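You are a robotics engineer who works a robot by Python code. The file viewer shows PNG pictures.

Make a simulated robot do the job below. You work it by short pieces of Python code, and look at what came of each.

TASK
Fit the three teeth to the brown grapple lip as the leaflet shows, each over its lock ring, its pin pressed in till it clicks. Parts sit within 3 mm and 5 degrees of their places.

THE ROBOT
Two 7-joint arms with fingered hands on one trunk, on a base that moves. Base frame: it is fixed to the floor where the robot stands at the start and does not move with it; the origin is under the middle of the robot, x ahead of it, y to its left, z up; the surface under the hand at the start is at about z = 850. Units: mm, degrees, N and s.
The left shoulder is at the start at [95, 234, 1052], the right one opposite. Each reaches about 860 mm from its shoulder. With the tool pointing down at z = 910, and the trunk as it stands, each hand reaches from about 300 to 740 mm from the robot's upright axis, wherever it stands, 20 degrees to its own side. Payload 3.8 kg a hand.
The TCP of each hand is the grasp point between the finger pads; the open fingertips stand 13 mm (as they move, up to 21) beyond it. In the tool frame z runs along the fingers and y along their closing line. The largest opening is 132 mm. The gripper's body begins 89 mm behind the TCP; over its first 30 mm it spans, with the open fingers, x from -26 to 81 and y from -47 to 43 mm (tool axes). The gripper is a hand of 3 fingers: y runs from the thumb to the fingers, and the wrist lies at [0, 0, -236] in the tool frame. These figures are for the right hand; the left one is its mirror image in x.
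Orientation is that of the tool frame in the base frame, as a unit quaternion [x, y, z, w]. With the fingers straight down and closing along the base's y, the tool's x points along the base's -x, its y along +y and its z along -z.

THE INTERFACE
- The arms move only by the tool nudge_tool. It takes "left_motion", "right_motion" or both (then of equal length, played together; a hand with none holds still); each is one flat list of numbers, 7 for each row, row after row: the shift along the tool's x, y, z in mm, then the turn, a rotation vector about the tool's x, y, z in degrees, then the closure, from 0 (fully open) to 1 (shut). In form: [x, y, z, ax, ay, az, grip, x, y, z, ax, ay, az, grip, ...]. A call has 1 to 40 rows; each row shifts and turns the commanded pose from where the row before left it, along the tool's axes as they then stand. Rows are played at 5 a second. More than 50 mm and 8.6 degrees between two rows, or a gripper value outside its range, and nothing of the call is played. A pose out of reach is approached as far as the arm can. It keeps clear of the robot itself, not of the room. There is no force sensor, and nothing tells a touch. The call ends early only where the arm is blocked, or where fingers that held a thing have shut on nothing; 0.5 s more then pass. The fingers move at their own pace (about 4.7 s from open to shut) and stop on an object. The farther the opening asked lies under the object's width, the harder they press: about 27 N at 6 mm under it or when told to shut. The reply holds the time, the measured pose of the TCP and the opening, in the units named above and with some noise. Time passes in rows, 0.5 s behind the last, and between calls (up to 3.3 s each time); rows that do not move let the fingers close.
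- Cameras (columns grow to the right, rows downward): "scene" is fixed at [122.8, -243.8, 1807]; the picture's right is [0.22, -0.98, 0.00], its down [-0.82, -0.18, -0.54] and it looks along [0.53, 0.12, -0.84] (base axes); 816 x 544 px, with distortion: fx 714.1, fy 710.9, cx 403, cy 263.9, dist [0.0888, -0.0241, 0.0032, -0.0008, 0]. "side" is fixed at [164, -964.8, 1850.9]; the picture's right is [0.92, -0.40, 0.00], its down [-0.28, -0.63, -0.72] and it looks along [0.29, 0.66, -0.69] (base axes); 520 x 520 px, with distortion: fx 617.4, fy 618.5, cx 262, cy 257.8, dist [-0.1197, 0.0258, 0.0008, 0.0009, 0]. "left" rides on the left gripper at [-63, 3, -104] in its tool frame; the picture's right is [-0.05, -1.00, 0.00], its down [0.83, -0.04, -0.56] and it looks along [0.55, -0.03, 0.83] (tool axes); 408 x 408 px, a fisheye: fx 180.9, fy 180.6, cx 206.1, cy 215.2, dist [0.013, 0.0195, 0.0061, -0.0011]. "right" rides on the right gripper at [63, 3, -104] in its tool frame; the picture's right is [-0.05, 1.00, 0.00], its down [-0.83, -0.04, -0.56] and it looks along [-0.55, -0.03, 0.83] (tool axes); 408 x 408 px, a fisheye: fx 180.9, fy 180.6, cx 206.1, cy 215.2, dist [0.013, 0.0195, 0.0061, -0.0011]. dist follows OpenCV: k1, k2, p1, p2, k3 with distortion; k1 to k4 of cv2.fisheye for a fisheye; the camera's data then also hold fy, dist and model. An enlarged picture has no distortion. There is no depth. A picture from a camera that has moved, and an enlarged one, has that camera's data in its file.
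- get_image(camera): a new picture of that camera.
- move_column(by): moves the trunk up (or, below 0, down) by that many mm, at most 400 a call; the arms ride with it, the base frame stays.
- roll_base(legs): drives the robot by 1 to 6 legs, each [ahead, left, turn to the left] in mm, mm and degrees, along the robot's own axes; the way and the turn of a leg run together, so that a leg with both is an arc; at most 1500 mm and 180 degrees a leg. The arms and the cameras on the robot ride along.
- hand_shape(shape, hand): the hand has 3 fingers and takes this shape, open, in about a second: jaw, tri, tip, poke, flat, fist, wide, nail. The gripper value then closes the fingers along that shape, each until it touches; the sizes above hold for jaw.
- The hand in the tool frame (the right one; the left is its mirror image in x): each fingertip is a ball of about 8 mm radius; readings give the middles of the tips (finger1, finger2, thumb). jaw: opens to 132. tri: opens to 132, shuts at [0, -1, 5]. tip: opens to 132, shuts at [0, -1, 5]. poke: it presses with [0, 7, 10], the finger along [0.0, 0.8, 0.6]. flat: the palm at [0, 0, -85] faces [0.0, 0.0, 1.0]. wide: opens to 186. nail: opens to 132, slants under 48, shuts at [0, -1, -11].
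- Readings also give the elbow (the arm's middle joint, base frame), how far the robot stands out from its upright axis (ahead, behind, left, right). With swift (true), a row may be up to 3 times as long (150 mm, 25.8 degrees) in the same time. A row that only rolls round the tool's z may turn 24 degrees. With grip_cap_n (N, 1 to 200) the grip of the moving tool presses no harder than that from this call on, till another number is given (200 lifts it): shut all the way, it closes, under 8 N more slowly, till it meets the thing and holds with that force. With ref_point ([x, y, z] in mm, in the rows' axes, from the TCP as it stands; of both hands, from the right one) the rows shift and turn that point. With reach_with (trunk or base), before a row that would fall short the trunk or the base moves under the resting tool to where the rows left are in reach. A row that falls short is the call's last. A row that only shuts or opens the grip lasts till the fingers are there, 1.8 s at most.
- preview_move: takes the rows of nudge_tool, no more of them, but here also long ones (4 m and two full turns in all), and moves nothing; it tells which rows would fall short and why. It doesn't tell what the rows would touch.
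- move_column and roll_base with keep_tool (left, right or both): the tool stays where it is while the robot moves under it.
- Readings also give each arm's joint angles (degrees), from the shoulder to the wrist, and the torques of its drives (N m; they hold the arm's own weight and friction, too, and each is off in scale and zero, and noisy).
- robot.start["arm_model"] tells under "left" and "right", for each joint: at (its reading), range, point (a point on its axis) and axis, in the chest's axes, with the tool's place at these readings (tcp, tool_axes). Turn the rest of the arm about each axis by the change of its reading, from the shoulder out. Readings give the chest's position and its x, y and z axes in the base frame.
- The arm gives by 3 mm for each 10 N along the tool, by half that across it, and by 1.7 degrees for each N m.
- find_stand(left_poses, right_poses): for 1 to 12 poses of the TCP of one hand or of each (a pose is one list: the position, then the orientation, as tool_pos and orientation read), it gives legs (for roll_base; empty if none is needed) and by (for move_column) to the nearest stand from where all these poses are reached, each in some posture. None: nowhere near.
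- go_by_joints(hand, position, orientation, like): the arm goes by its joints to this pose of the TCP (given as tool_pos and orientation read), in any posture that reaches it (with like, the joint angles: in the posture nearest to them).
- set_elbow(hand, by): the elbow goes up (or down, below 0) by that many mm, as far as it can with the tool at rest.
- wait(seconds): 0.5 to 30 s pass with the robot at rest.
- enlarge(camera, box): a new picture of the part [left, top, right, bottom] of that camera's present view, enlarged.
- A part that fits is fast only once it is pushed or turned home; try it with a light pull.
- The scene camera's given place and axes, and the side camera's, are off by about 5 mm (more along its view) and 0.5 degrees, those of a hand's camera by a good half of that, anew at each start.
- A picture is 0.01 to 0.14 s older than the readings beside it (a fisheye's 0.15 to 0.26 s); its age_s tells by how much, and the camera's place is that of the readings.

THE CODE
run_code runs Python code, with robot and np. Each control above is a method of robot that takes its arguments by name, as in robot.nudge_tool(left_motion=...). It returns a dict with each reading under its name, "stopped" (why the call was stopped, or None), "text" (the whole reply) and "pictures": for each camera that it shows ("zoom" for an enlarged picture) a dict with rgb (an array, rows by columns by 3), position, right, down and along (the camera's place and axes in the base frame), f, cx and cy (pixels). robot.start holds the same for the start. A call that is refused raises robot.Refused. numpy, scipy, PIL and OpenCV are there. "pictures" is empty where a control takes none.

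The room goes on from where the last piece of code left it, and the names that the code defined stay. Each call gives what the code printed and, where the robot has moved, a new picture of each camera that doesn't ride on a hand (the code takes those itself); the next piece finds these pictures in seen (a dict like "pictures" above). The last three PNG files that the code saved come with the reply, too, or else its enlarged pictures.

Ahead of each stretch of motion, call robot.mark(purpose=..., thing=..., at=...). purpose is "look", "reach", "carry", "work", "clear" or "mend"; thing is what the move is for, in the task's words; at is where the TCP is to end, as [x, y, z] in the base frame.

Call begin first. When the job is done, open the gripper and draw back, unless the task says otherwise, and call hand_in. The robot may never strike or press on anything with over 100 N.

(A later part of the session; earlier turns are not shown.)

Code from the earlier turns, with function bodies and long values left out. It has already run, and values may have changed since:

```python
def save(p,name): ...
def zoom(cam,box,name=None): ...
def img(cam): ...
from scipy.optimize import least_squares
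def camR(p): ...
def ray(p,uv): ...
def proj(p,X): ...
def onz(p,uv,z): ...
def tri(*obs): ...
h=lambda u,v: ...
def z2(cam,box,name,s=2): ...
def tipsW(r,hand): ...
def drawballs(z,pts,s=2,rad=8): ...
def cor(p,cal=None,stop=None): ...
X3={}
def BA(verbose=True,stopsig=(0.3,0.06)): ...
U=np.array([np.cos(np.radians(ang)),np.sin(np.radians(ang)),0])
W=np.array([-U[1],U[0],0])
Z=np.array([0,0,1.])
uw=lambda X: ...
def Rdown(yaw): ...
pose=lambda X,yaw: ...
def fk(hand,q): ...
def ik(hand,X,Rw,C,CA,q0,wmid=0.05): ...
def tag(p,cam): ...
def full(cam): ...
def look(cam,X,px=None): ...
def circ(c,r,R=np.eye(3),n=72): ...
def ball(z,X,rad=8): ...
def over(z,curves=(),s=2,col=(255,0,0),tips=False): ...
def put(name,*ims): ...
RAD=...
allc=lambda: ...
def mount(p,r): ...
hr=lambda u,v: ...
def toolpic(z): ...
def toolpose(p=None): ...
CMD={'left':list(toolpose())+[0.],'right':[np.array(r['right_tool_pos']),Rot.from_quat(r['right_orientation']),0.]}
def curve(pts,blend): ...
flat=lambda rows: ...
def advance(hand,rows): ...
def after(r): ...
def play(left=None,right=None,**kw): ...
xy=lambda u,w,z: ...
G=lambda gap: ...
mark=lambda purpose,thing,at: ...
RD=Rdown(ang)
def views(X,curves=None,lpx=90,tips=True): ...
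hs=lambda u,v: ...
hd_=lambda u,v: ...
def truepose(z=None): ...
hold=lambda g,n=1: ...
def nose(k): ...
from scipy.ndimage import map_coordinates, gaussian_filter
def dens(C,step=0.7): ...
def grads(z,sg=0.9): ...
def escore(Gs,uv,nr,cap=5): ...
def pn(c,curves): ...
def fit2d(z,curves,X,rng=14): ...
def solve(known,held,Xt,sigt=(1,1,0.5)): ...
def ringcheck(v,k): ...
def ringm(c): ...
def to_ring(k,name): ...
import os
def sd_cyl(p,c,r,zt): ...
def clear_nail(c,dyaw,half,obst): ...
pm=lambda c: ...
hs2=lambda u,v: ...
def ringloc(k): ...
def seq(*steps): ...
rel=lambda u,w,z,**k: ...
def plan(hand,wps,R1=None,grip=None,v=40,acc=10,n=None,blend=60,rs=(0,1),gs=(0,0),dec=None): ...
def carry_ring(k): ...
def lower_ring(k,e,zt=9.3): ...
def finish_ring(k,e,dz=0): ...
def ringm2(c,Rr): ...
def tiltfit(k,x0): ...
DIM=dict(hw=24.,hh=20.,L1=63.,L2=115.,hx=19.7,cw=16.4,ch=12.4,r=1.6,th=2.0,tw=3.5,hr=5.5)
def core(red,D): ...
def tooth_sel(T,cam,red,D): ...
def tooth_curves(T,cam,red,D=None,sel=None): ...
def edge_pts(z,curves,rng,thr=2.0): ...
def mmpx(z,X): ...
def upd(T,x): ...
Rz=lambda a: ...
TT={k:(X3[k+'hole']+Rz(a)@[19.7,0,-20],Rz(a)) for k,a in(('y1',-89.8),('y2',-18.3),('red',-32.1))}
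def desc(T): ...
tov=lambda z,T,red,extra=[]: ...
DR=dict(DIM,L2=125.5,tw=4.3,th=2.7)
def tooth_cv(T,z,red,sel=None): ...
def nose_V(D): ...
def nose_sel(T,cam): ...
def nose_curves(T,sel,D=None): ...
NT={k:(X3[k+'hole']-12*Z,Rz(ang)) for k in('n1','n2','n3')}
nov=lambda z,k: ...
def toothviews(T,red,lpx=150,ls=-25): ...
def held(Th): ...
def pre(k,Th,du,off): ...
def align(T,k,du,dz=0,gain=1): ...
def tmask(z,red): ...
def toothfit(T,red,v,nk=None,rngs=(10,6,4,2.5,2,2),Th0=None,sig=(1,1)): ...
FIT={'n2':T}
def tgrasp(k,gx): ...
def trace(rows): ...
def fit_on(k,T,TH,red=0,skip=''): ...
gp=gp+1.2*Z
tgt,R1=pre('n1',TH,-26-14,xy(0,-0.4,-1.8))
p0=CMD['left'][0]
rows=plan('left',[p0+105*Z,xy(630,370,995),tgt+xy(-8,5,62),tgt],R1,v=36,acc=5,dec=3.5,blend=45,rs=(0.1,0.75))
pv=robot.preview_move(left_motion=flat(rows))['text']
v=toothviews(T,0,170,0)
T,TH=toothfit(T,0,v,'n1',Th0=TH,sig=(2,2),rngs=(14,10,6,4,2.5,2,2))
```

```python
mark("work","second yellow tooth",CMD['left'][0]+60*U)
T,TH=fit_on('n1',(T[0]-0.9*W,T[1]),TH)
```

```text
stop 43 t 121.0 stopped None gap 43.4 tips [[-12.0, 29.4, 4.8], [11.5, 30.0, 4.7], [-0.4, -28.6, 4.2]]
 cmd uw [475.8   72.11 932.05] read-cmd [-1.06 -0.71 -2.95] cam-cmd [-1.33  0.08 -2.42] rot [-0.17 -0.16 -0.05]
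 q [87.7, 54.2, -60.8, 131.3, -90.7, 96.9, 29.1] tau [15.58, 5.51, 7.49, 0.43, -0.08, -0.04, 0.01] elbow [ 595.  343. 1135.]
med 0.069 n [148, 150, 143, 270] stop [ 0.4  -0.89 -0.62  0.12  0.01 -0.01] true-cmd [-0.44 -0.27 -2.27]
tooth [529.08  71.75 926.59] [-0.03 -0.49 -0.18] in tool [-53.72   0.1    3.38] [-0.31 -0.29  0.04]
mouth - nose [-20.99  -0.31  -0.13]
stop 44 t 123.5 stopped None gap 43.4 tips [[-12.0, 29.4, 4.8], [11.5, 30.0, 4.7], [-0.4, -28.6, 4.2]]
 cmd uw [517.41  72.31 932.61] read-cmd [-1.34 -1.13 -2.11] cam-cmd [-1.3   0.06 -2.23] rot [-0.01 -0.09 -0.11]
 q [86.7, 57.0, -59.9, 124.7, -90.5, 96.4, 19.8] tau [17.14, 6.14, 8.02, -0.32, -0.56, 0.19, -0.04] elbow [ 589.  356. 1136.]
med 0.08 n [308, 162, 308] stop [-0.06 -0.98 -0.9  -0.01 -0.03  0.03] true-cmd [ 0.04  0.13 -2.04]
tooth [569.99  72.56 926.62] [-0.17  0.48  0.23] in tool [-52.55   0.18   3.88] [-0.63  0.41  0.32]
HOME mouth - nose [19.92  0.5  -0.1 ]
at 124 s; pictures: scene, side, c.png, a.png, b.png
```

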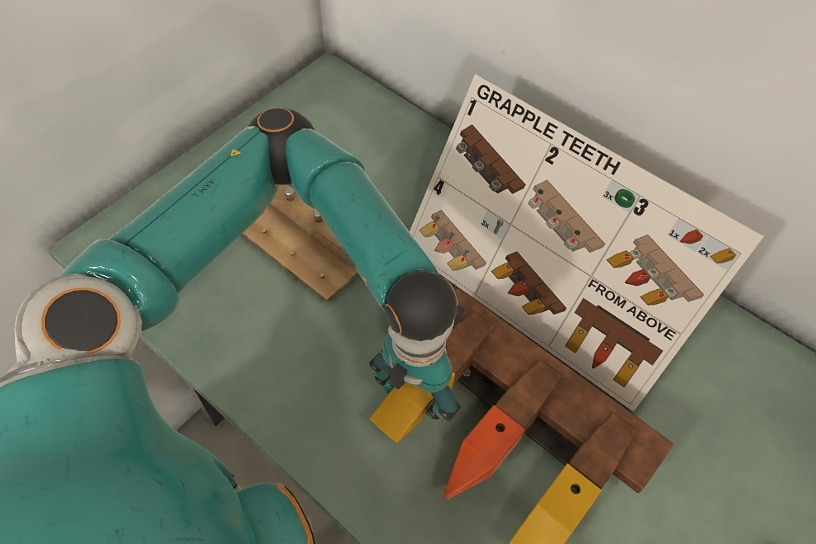

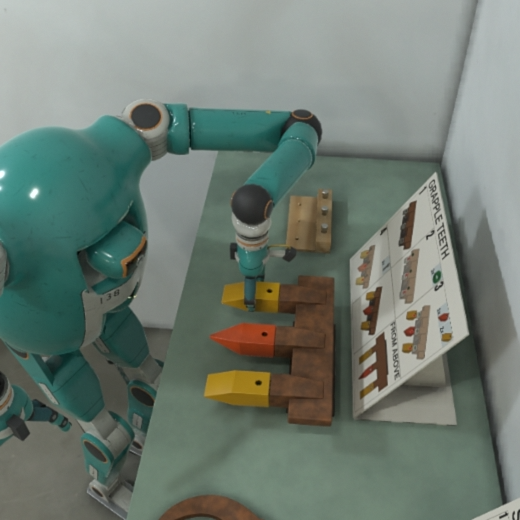

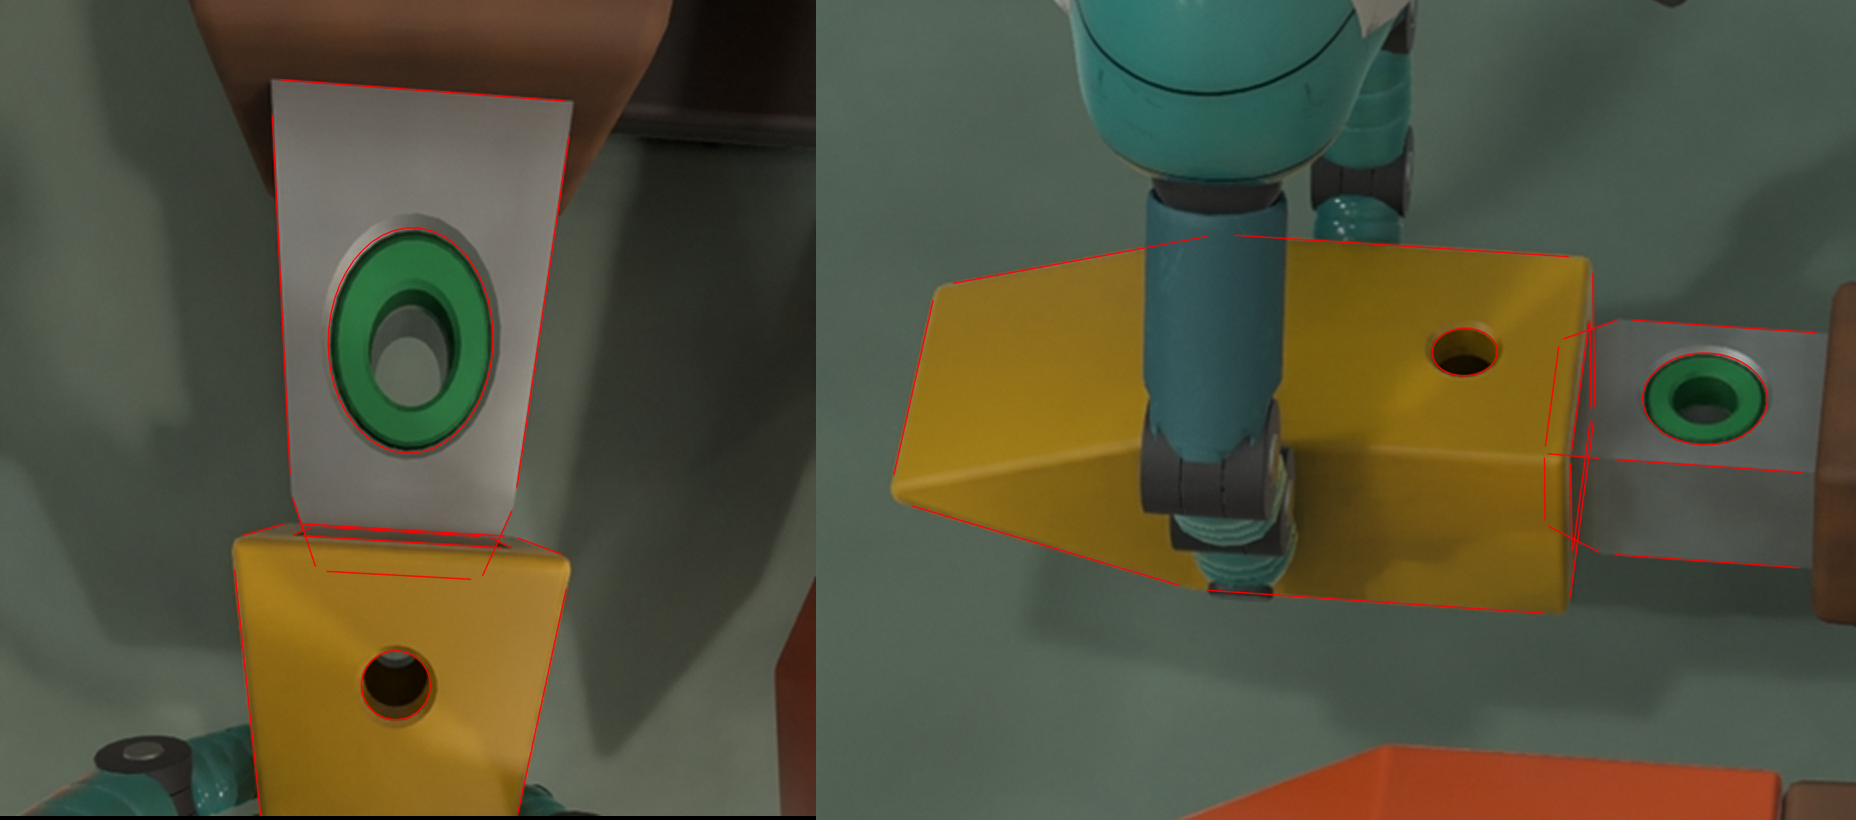

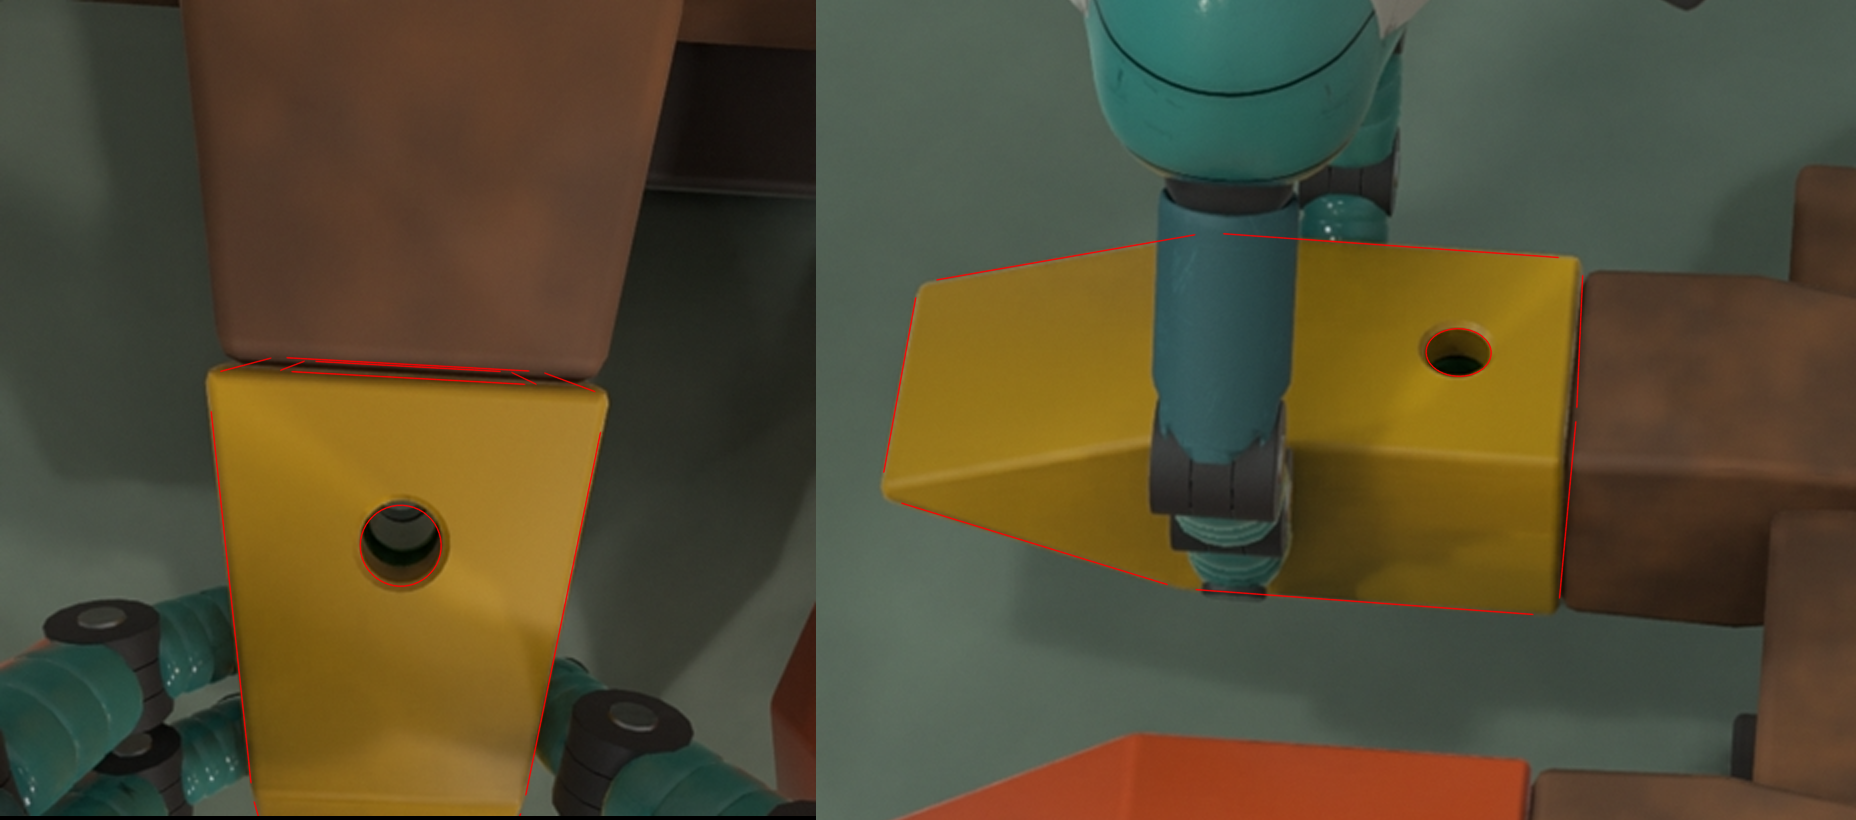

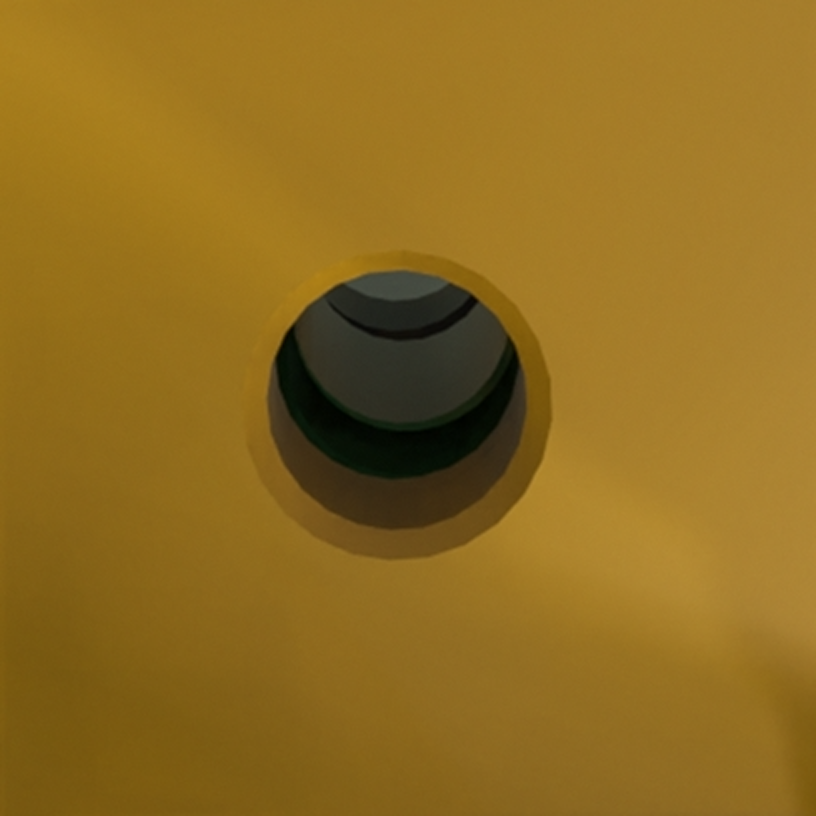

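```python
mark("clear","second yellow tooth",CMD['left'][0]+60*Z)
r=play(hold(G(66)))
v=toothviews(T,0,170,-15);T,_=toothfit(T,0,v,None);e=uw(T[0]-NT['n1'][0]);print('mouth - nose',e);os.remove('b.png');FIT['n1']=T;os.replace('a.png','c.png')
for k in list(RAD):
    if not k.startswith('pin'): RAD.pop(k)
def pinhead(c,Rr=np.eye(3)): return [circ(c,7,Rr,48),circ(c-Rr@Z,8,Rr,48)]
def pinloc(k):
    c=X3[k];v=views(c+3*Z,lpx=100,tips=True)
    c=X3[k]=tri(*[(cor(v[n]),fit2d(v[n],pinhead(c),c,3)) for n in 's'],(cor(v['l']),proj(cor(v['l']),c)[0]))[0] if 0 else c
    print('scene pin shift',uw(onz(cor(v['s']),fit2d(v['s'],pinhead(c),c,6),c[2])-c))
    solve([(v['l'],fit2d(v['l'],pinhead(c),c,18),c)],[],None)
    p,R=truepose();print('pin top in tool',R.inv().apply(c-p))
    put('a.png',over(v['l'],pinhead(c)),over(full('left')));return v,R.inv().apply(c-p)
if e[0]>18.5:
    gp=X3['pinC']+xy(0,0.5,2)-xy(0.4,-1.0,-2.2);tgt=gp+30*Z;p0=CMD['left'][0]
    mark("reach","first pin",gp)
    rows=plan('left',[p0+80*Z,tgt+xy(-10,-25,60),tgt],RD,G(26),v=36,acc=7,dec=4,blend=45,gs=(0.25,0.25))
    pv=robot.preview_move(left_motion=flat(rows))['text'];print(len(rows),pv[:30])
    play(np.vstack([rows,hold(G(26))]));v,e=pinloc('pinC')
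```

```text
stop 45 t 124.7 stopped None gap 65.2 tips [[-11.8, 41.0, 5.0], [12.6, 41.4, 5.1], [-0.1, -42.8, 3.5]]
 cmd uw [517.41  72.31 932.61] read-cmd [-0.75 -1.37 -2.01] cam-cmd [-0.62 -0.24 -2.03] rot [-0.03 -0.19 -0.14]
 q [86.7, 57.0, -59.9, 124.6, -90.6, 96.5, 19.7] tau [12.62, 5.62, 4.92, 0.43, -0.02, -0.09, -0.03] elbow [ 588.  359. 1135.]
med 0.072 n [311, 172, 291] stop [ 0.18 -1.51 -1.32  0.07 -0.02  0.02] true-cmd [ 1.24 -0.38 -1.7 ]
tooth [569.9   72.06 926.31] [-0.2  -0.19  0.14] in tool [-51.25   0.22   4.54] [-0.62 -0.26  0.28]
mouth - nose [19.82 -0.01 -0.41]
18 every row is in reach
left fin
stop 46 t 128.6 stopped None gap 25.6 tips [[-12.2, 20.9, 4.9], [11.3, 21.0, 6.1], [-0.1, -21.8, 4.5]]
 cmd uw [657.34 328.28 940.9 ] read-cmd [ 1.64 -0.1  -2.7 ] cam-cmd [ 1.29  1.26 -4.1 ] rot [-0.03 -0.19 -0.21]
 q [63.0, 100.9, -49.6, 113.4, -80.6, 81.1, -34.3] tau [7.56, 10.76, 5.37, -0.7, -0.1, -0.21, -0.01] elbow [ 469.  557. 1212.]
scene pin shift [ 0.13  0.62 -0.  ]
stop corr [ 1.87  0.82  0.14  0.02 -0.05 -0.01] chi 7.1 true-cmd [ 0.59 -0.75 -3.74] held in tool 
pin top in tool [ 0.28 -0.72 30.46]
at 129 s; pictures: scene, side, c.png, b.png, a.png
```

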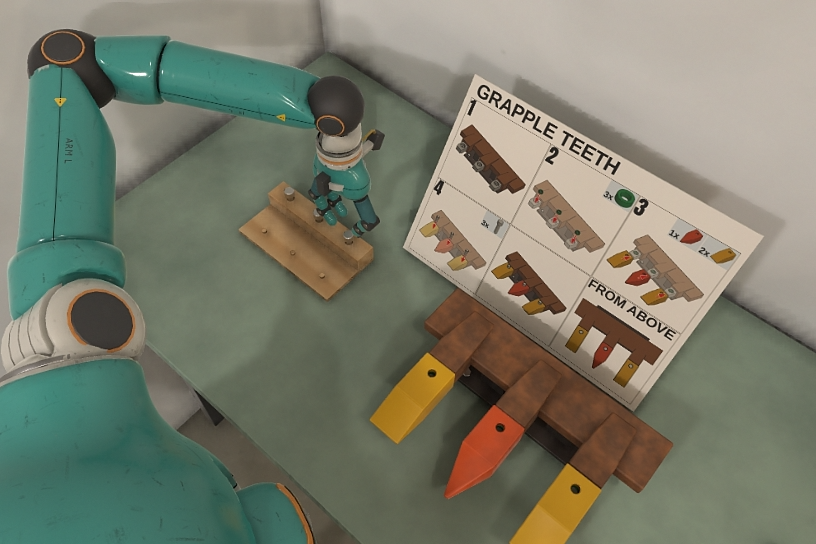

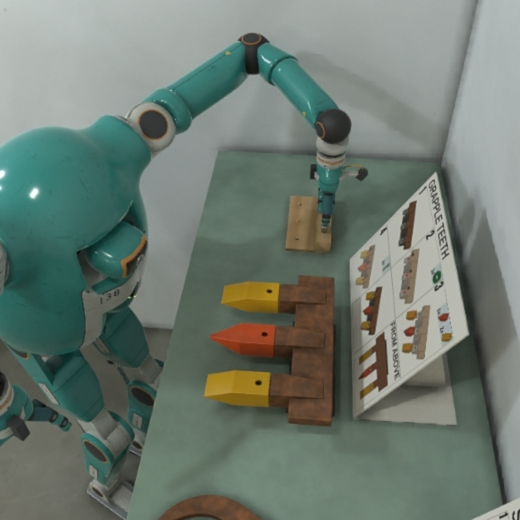

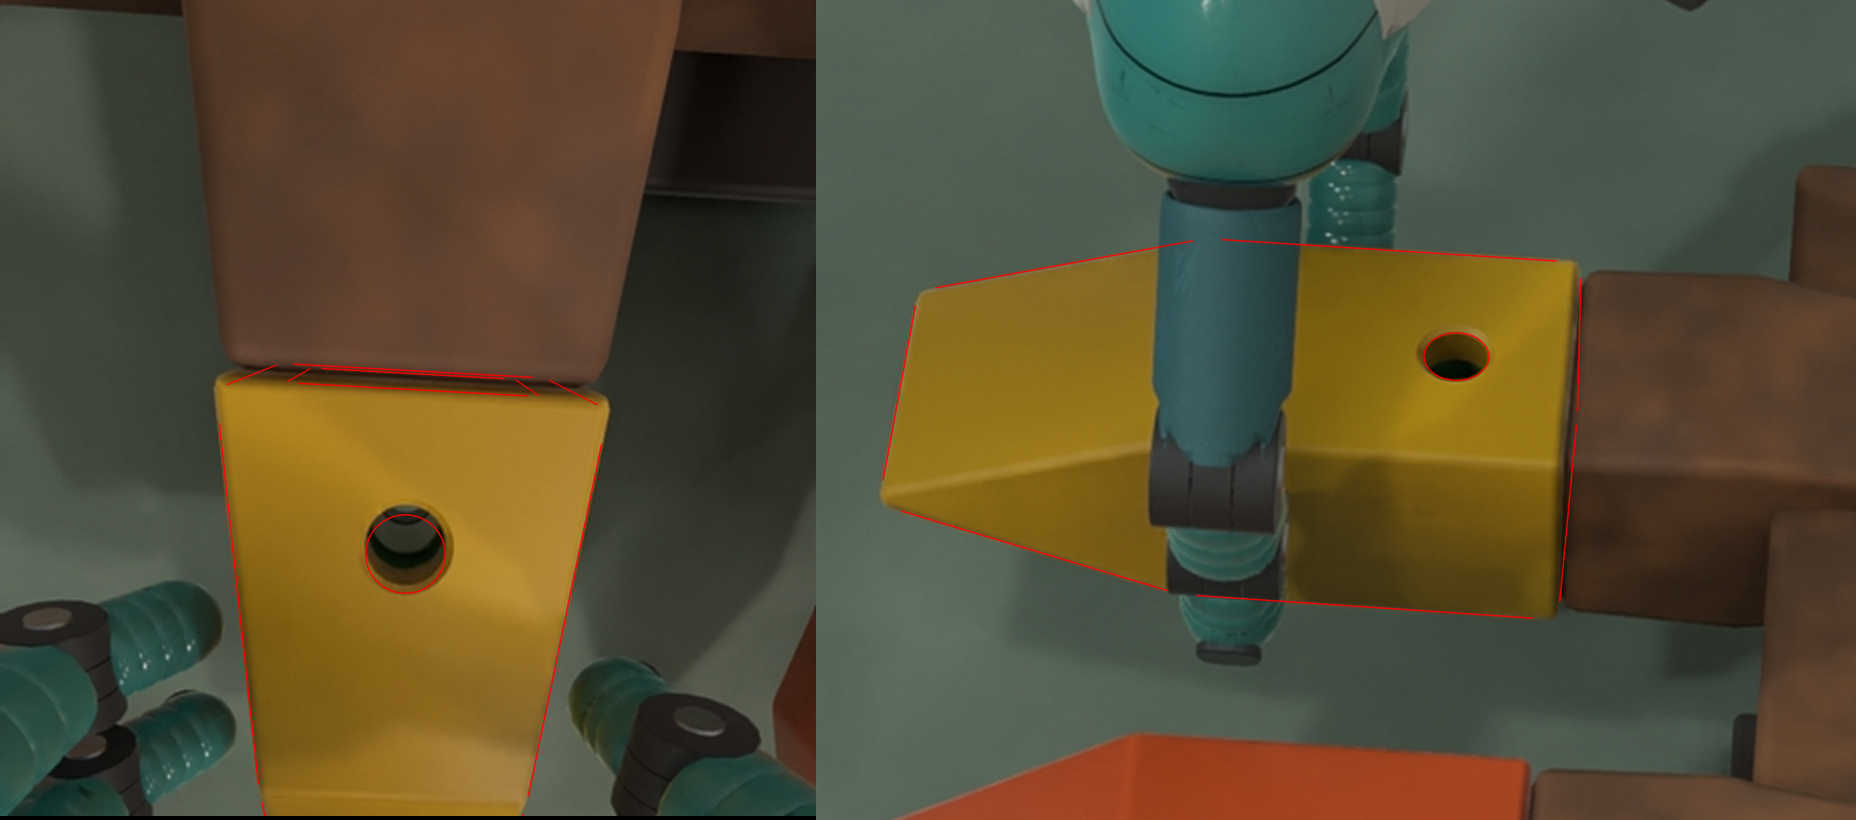

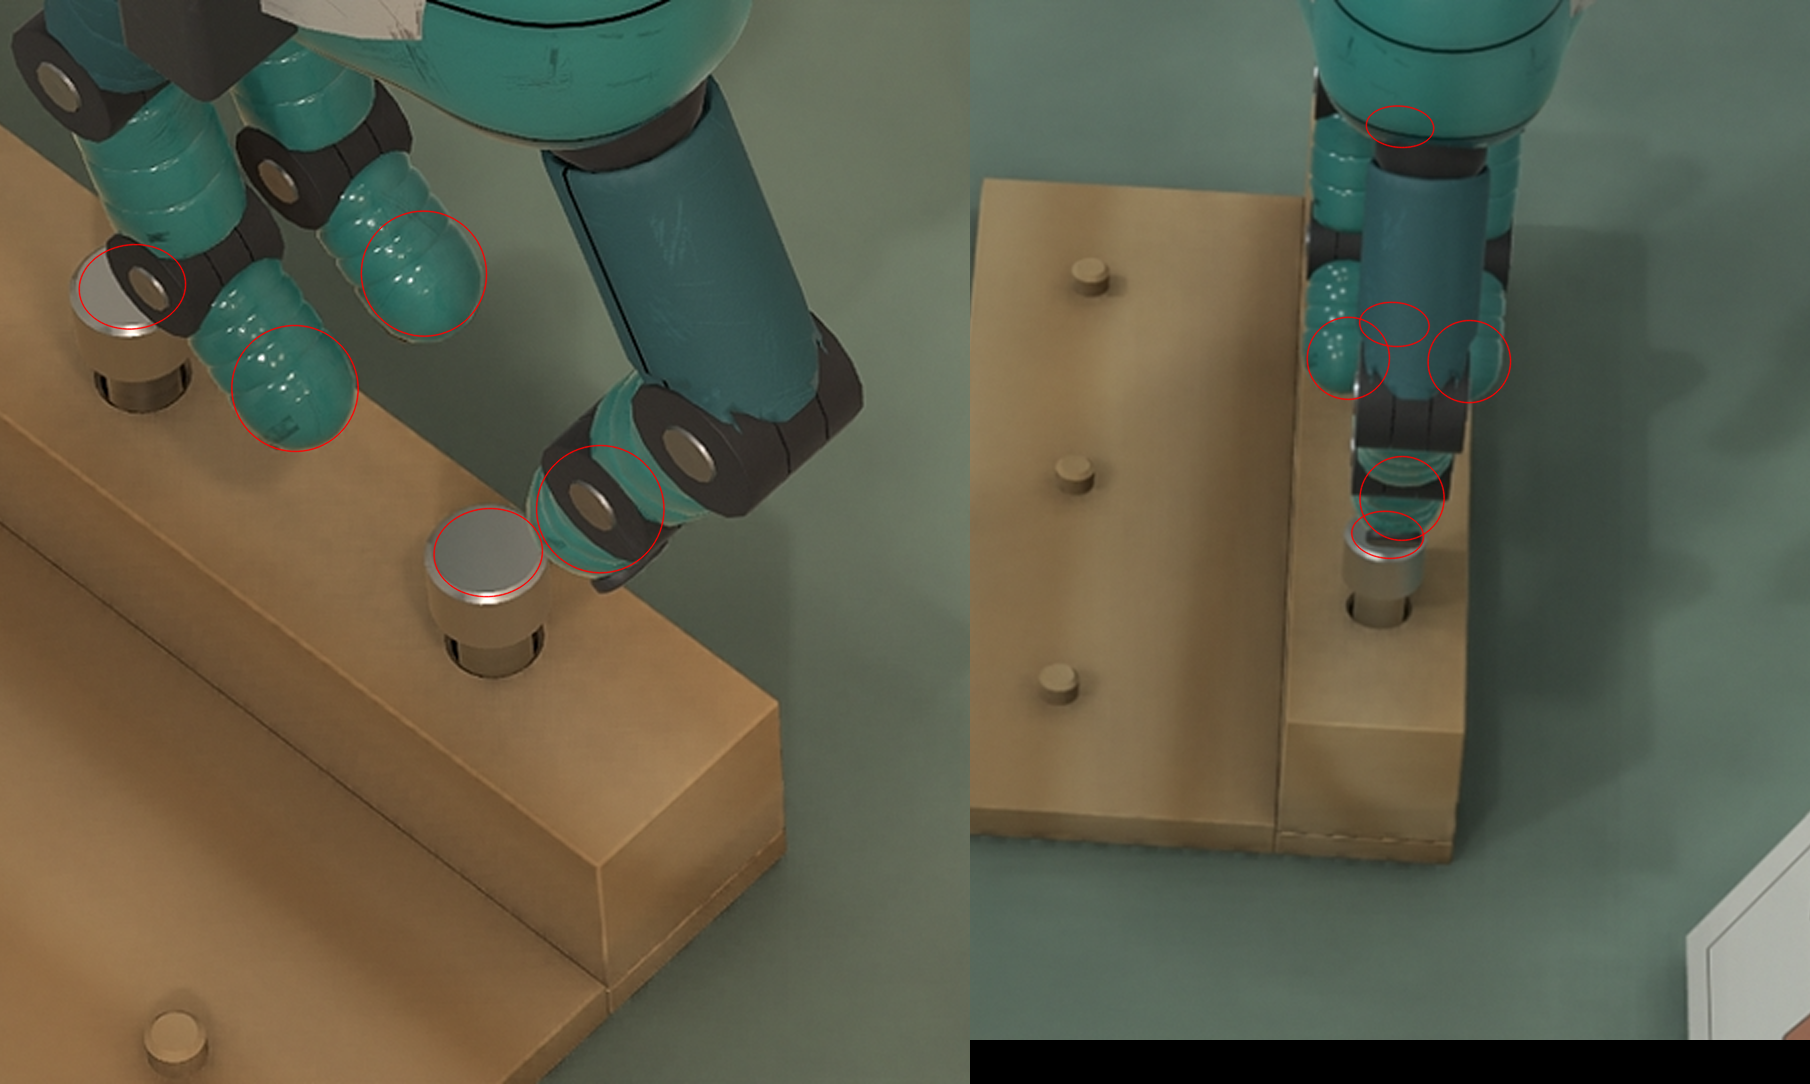

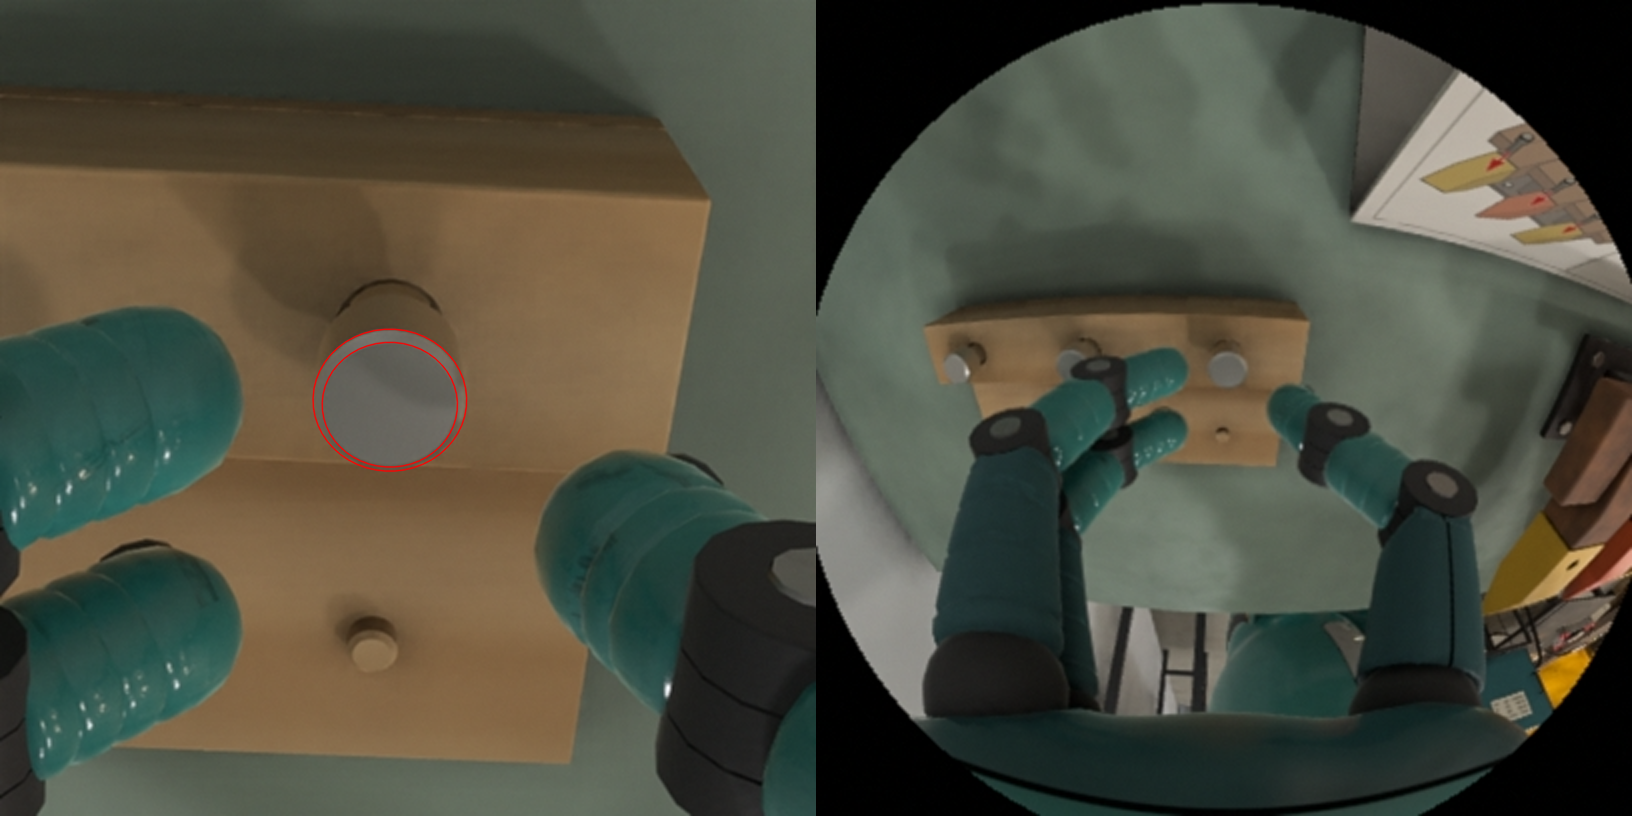

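```python
def staticfit(k,names='sd'):
    T=FIT[k];red=k=='n2';X=T[0]+T[1]@[-45,0,0];zs=[look({'s':'scene','d':'side'}[n],X,110 if n=='s' else None) for n in names]
    for rng in(4,2.5,2,2):
        data=[]
        for z in zs:
            sel=tooth_sel(T,cor(z)['position'],red,DR if red else DIM);sel=(sel[0],False);cs=tooth_cv(T,z,red,sel);q,nr,ok=edge_pts(z,cs,rng)
            ok&=map_coordinates(tmask(z,red),[q[:,1],q[:,0]],order=0)>0;Xl=(np.vstack(cs)-T[0])@T[1];ok&=~(Xl[:,0]>-2)
            data.append((z,sel,mmpx(z,T[0]),q,nr,ok))
        f=lambda x:np.concatenate([(((proj(cor(z),np.vstack(tooth_cv(upd(T,x),z,red,sel)))-q)*nr).sum(1)*sc)[ok] for z,sel,sc,q,nr,ok in data]+[x*0.1])
        s=least_squares(f,np.zeros(6),loss='cauchy',f_scale=.15,max_nfev=15);T=upd(T,s.x)
    FIT[k]=T;H=T[0]+T[1]@[-DIM['hx'],0,DIM['hh']]
    print(k,'mouth-nose',uw(T[0]-NT[k][0]),'angles',desc(T)[1],'hole-nose',uw(H-NT[k][0]));return zs
ims=[]
for k in('n1','n2','n3'):
    zs=staticfit(k);z=look('side',NT[k][0]+12*U);ims.append(over(z,s=4)[540:1540,740:1340])
put('a.png',*ims)
put('b.png',*[over(look('scene',NT[k][0]+xy(12,0,10)))[200:880,500:1130] for k in('n1','n2','n3')])
```

```text
n1 mouth-nose [19.9   0.05 -0.48] angles [-0.16 -0.25  0.13] hole-nose [ 0.39  0.06 19.24]
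n2 mouth-nose [19.92  0.07 -0.59] angles [ 0.03 -0.2   0.09] hole-nose [ 0.42  0.03 19.16]
n3 mouth-nose [19.3  -0.44  0.3 ] angles [-0.55 -1.59 -0.  ] hole-nose [-0.67 -0.25 19.57]
at 129 s; pictures: a.png, b.png
```

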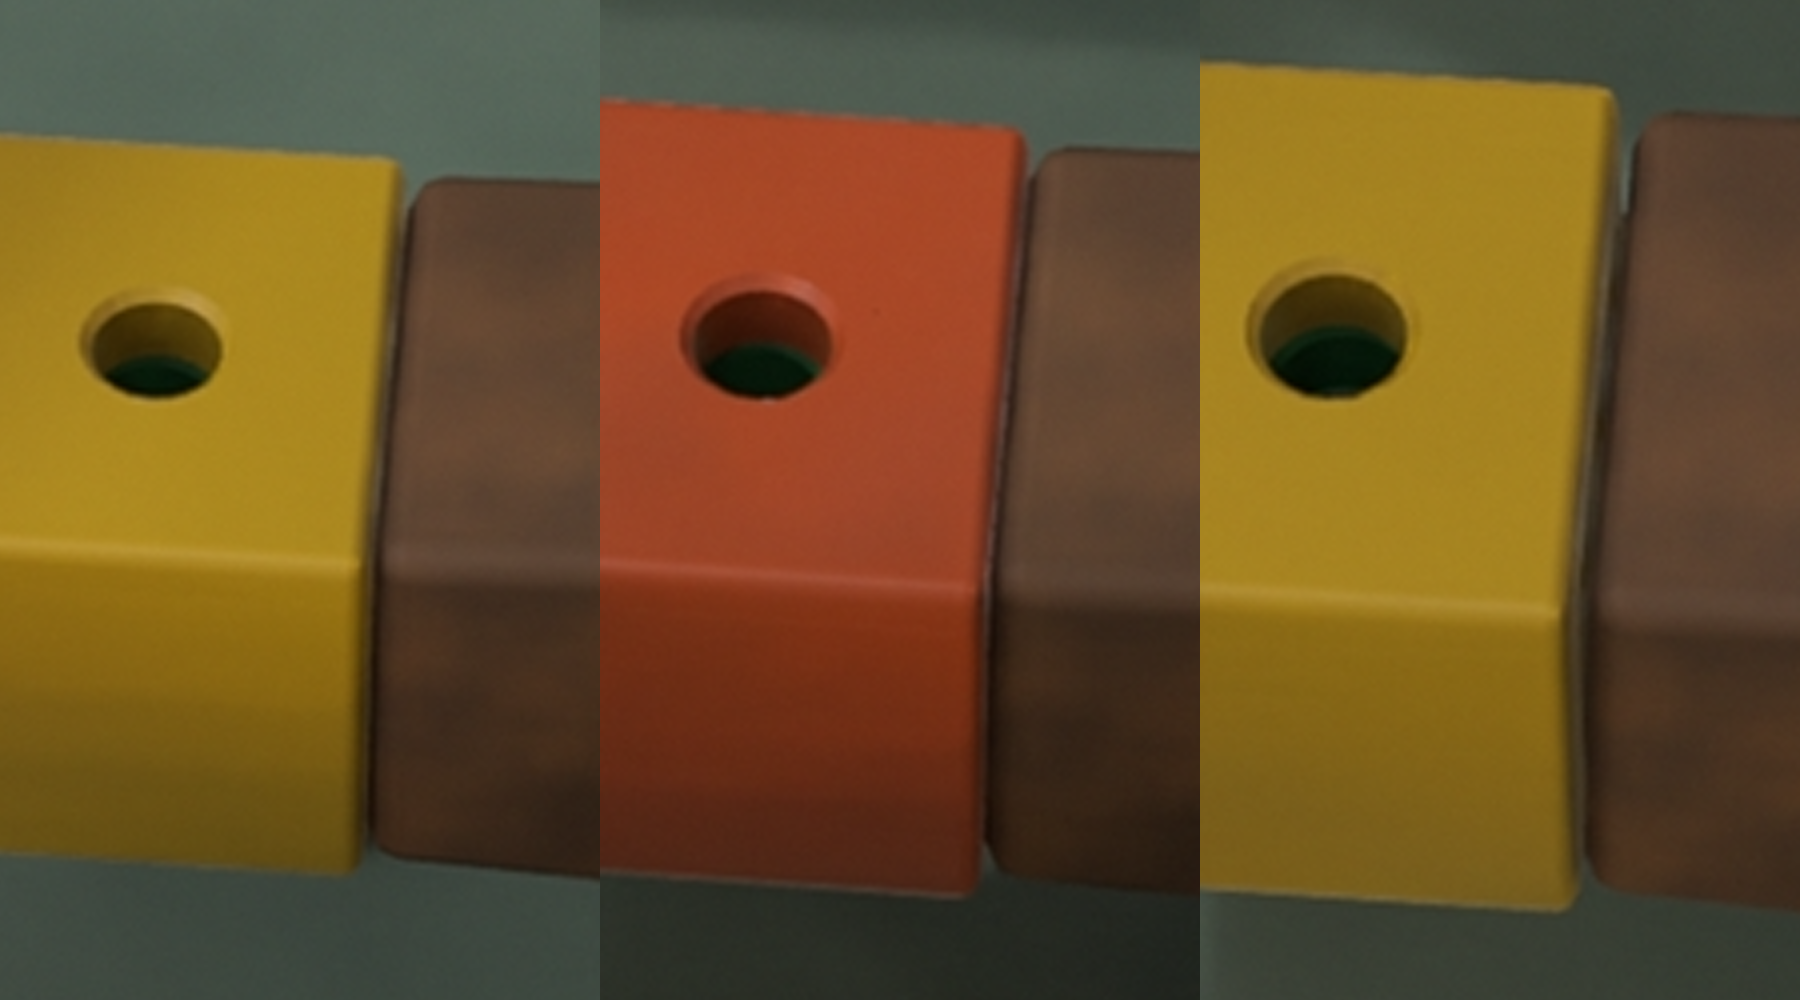

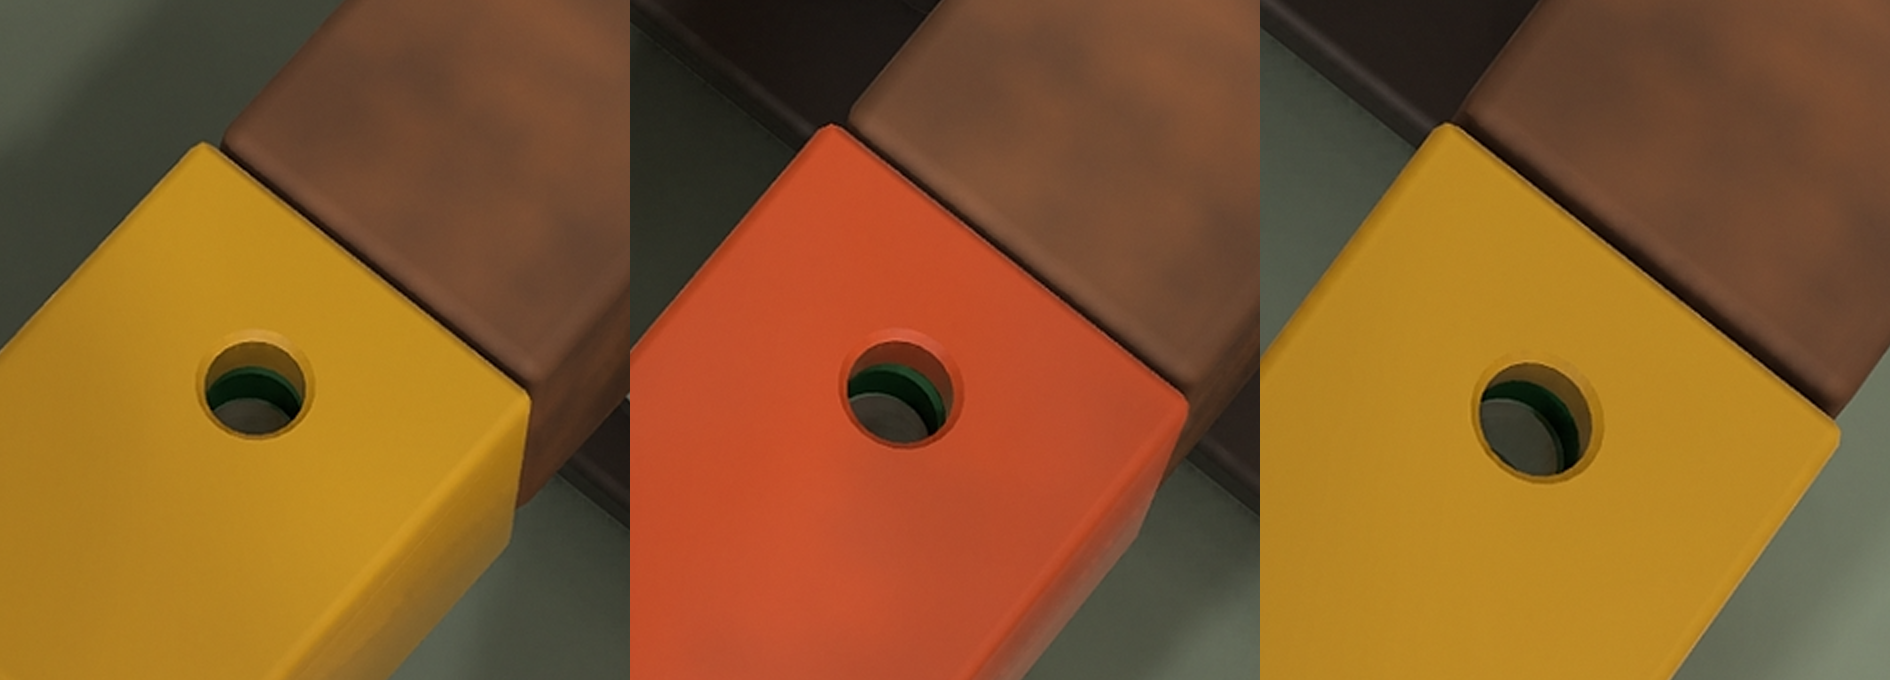

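```python
r=play(seq(rel(-0.1,-0.4,-29.3,v=9,acc=4,dec=2),lambda:hold(1)),grip_cap_n=12)
v=views(X3['pinC'],lpx=100,tips=False);os.replace('a.png','c.png')
if 3<r['left_finger_gap']<13:
    mark("carry","first pin",NT['n3'][0]+34*Z)
    r=play(plan('left',[CMD['left'][0]+50*Z],v=10,acc=4))
    v=views(truepose()[0]-22*Z,[],lpx=110,tips=False)
```

```text
stop 47 t 131.4 stopped None gap 7.2 tips [[-12.4, 10.3, 5.5], [12.4, 9.3, 4.8], [-0.8, -12.3, 4.9]]
 cmd uw [657.24 327.88 911.6 ] read-cmd [ 0.46 -0.07 -3.8 ] cam-cmd [-0.08 -0.86 -3.19] rot [-0.07 -0.08 -0.18]
 q [60.4, 99.3, -51.0, 113.6, -83.5, 77.8, -33.5] tau [7.97, 10.61, 5.3, -0.67, -0.21, 0.03, -0.01] elbow [ 471.  553. 1205.]
stop 48 t 133.4 stopped None gap 7.1 tips [[-12.4, 10.3, 5.5], [12.4, 9.3, 4.8], [0.1, -12.6, 2.8]]
 cmd uw [657.24 327.88 961.6 ] read-cmd [-0.28  0.44 -1.9 ] cam-cmd [-0.23 -0.39 -3.52] rot [-0.07 -0.11 -0.31]
 q [64.2, 101.7, -47.3, 113.2, -78.7, 84.0, -34.5] tau [8.31, 10.43, 5.51, -0.96, -0.03, -0.06, -0.01] elbow [ 464.  557. 1222.]
at 133 s; pictures: scene, side, c.png, a.png, b.png
```

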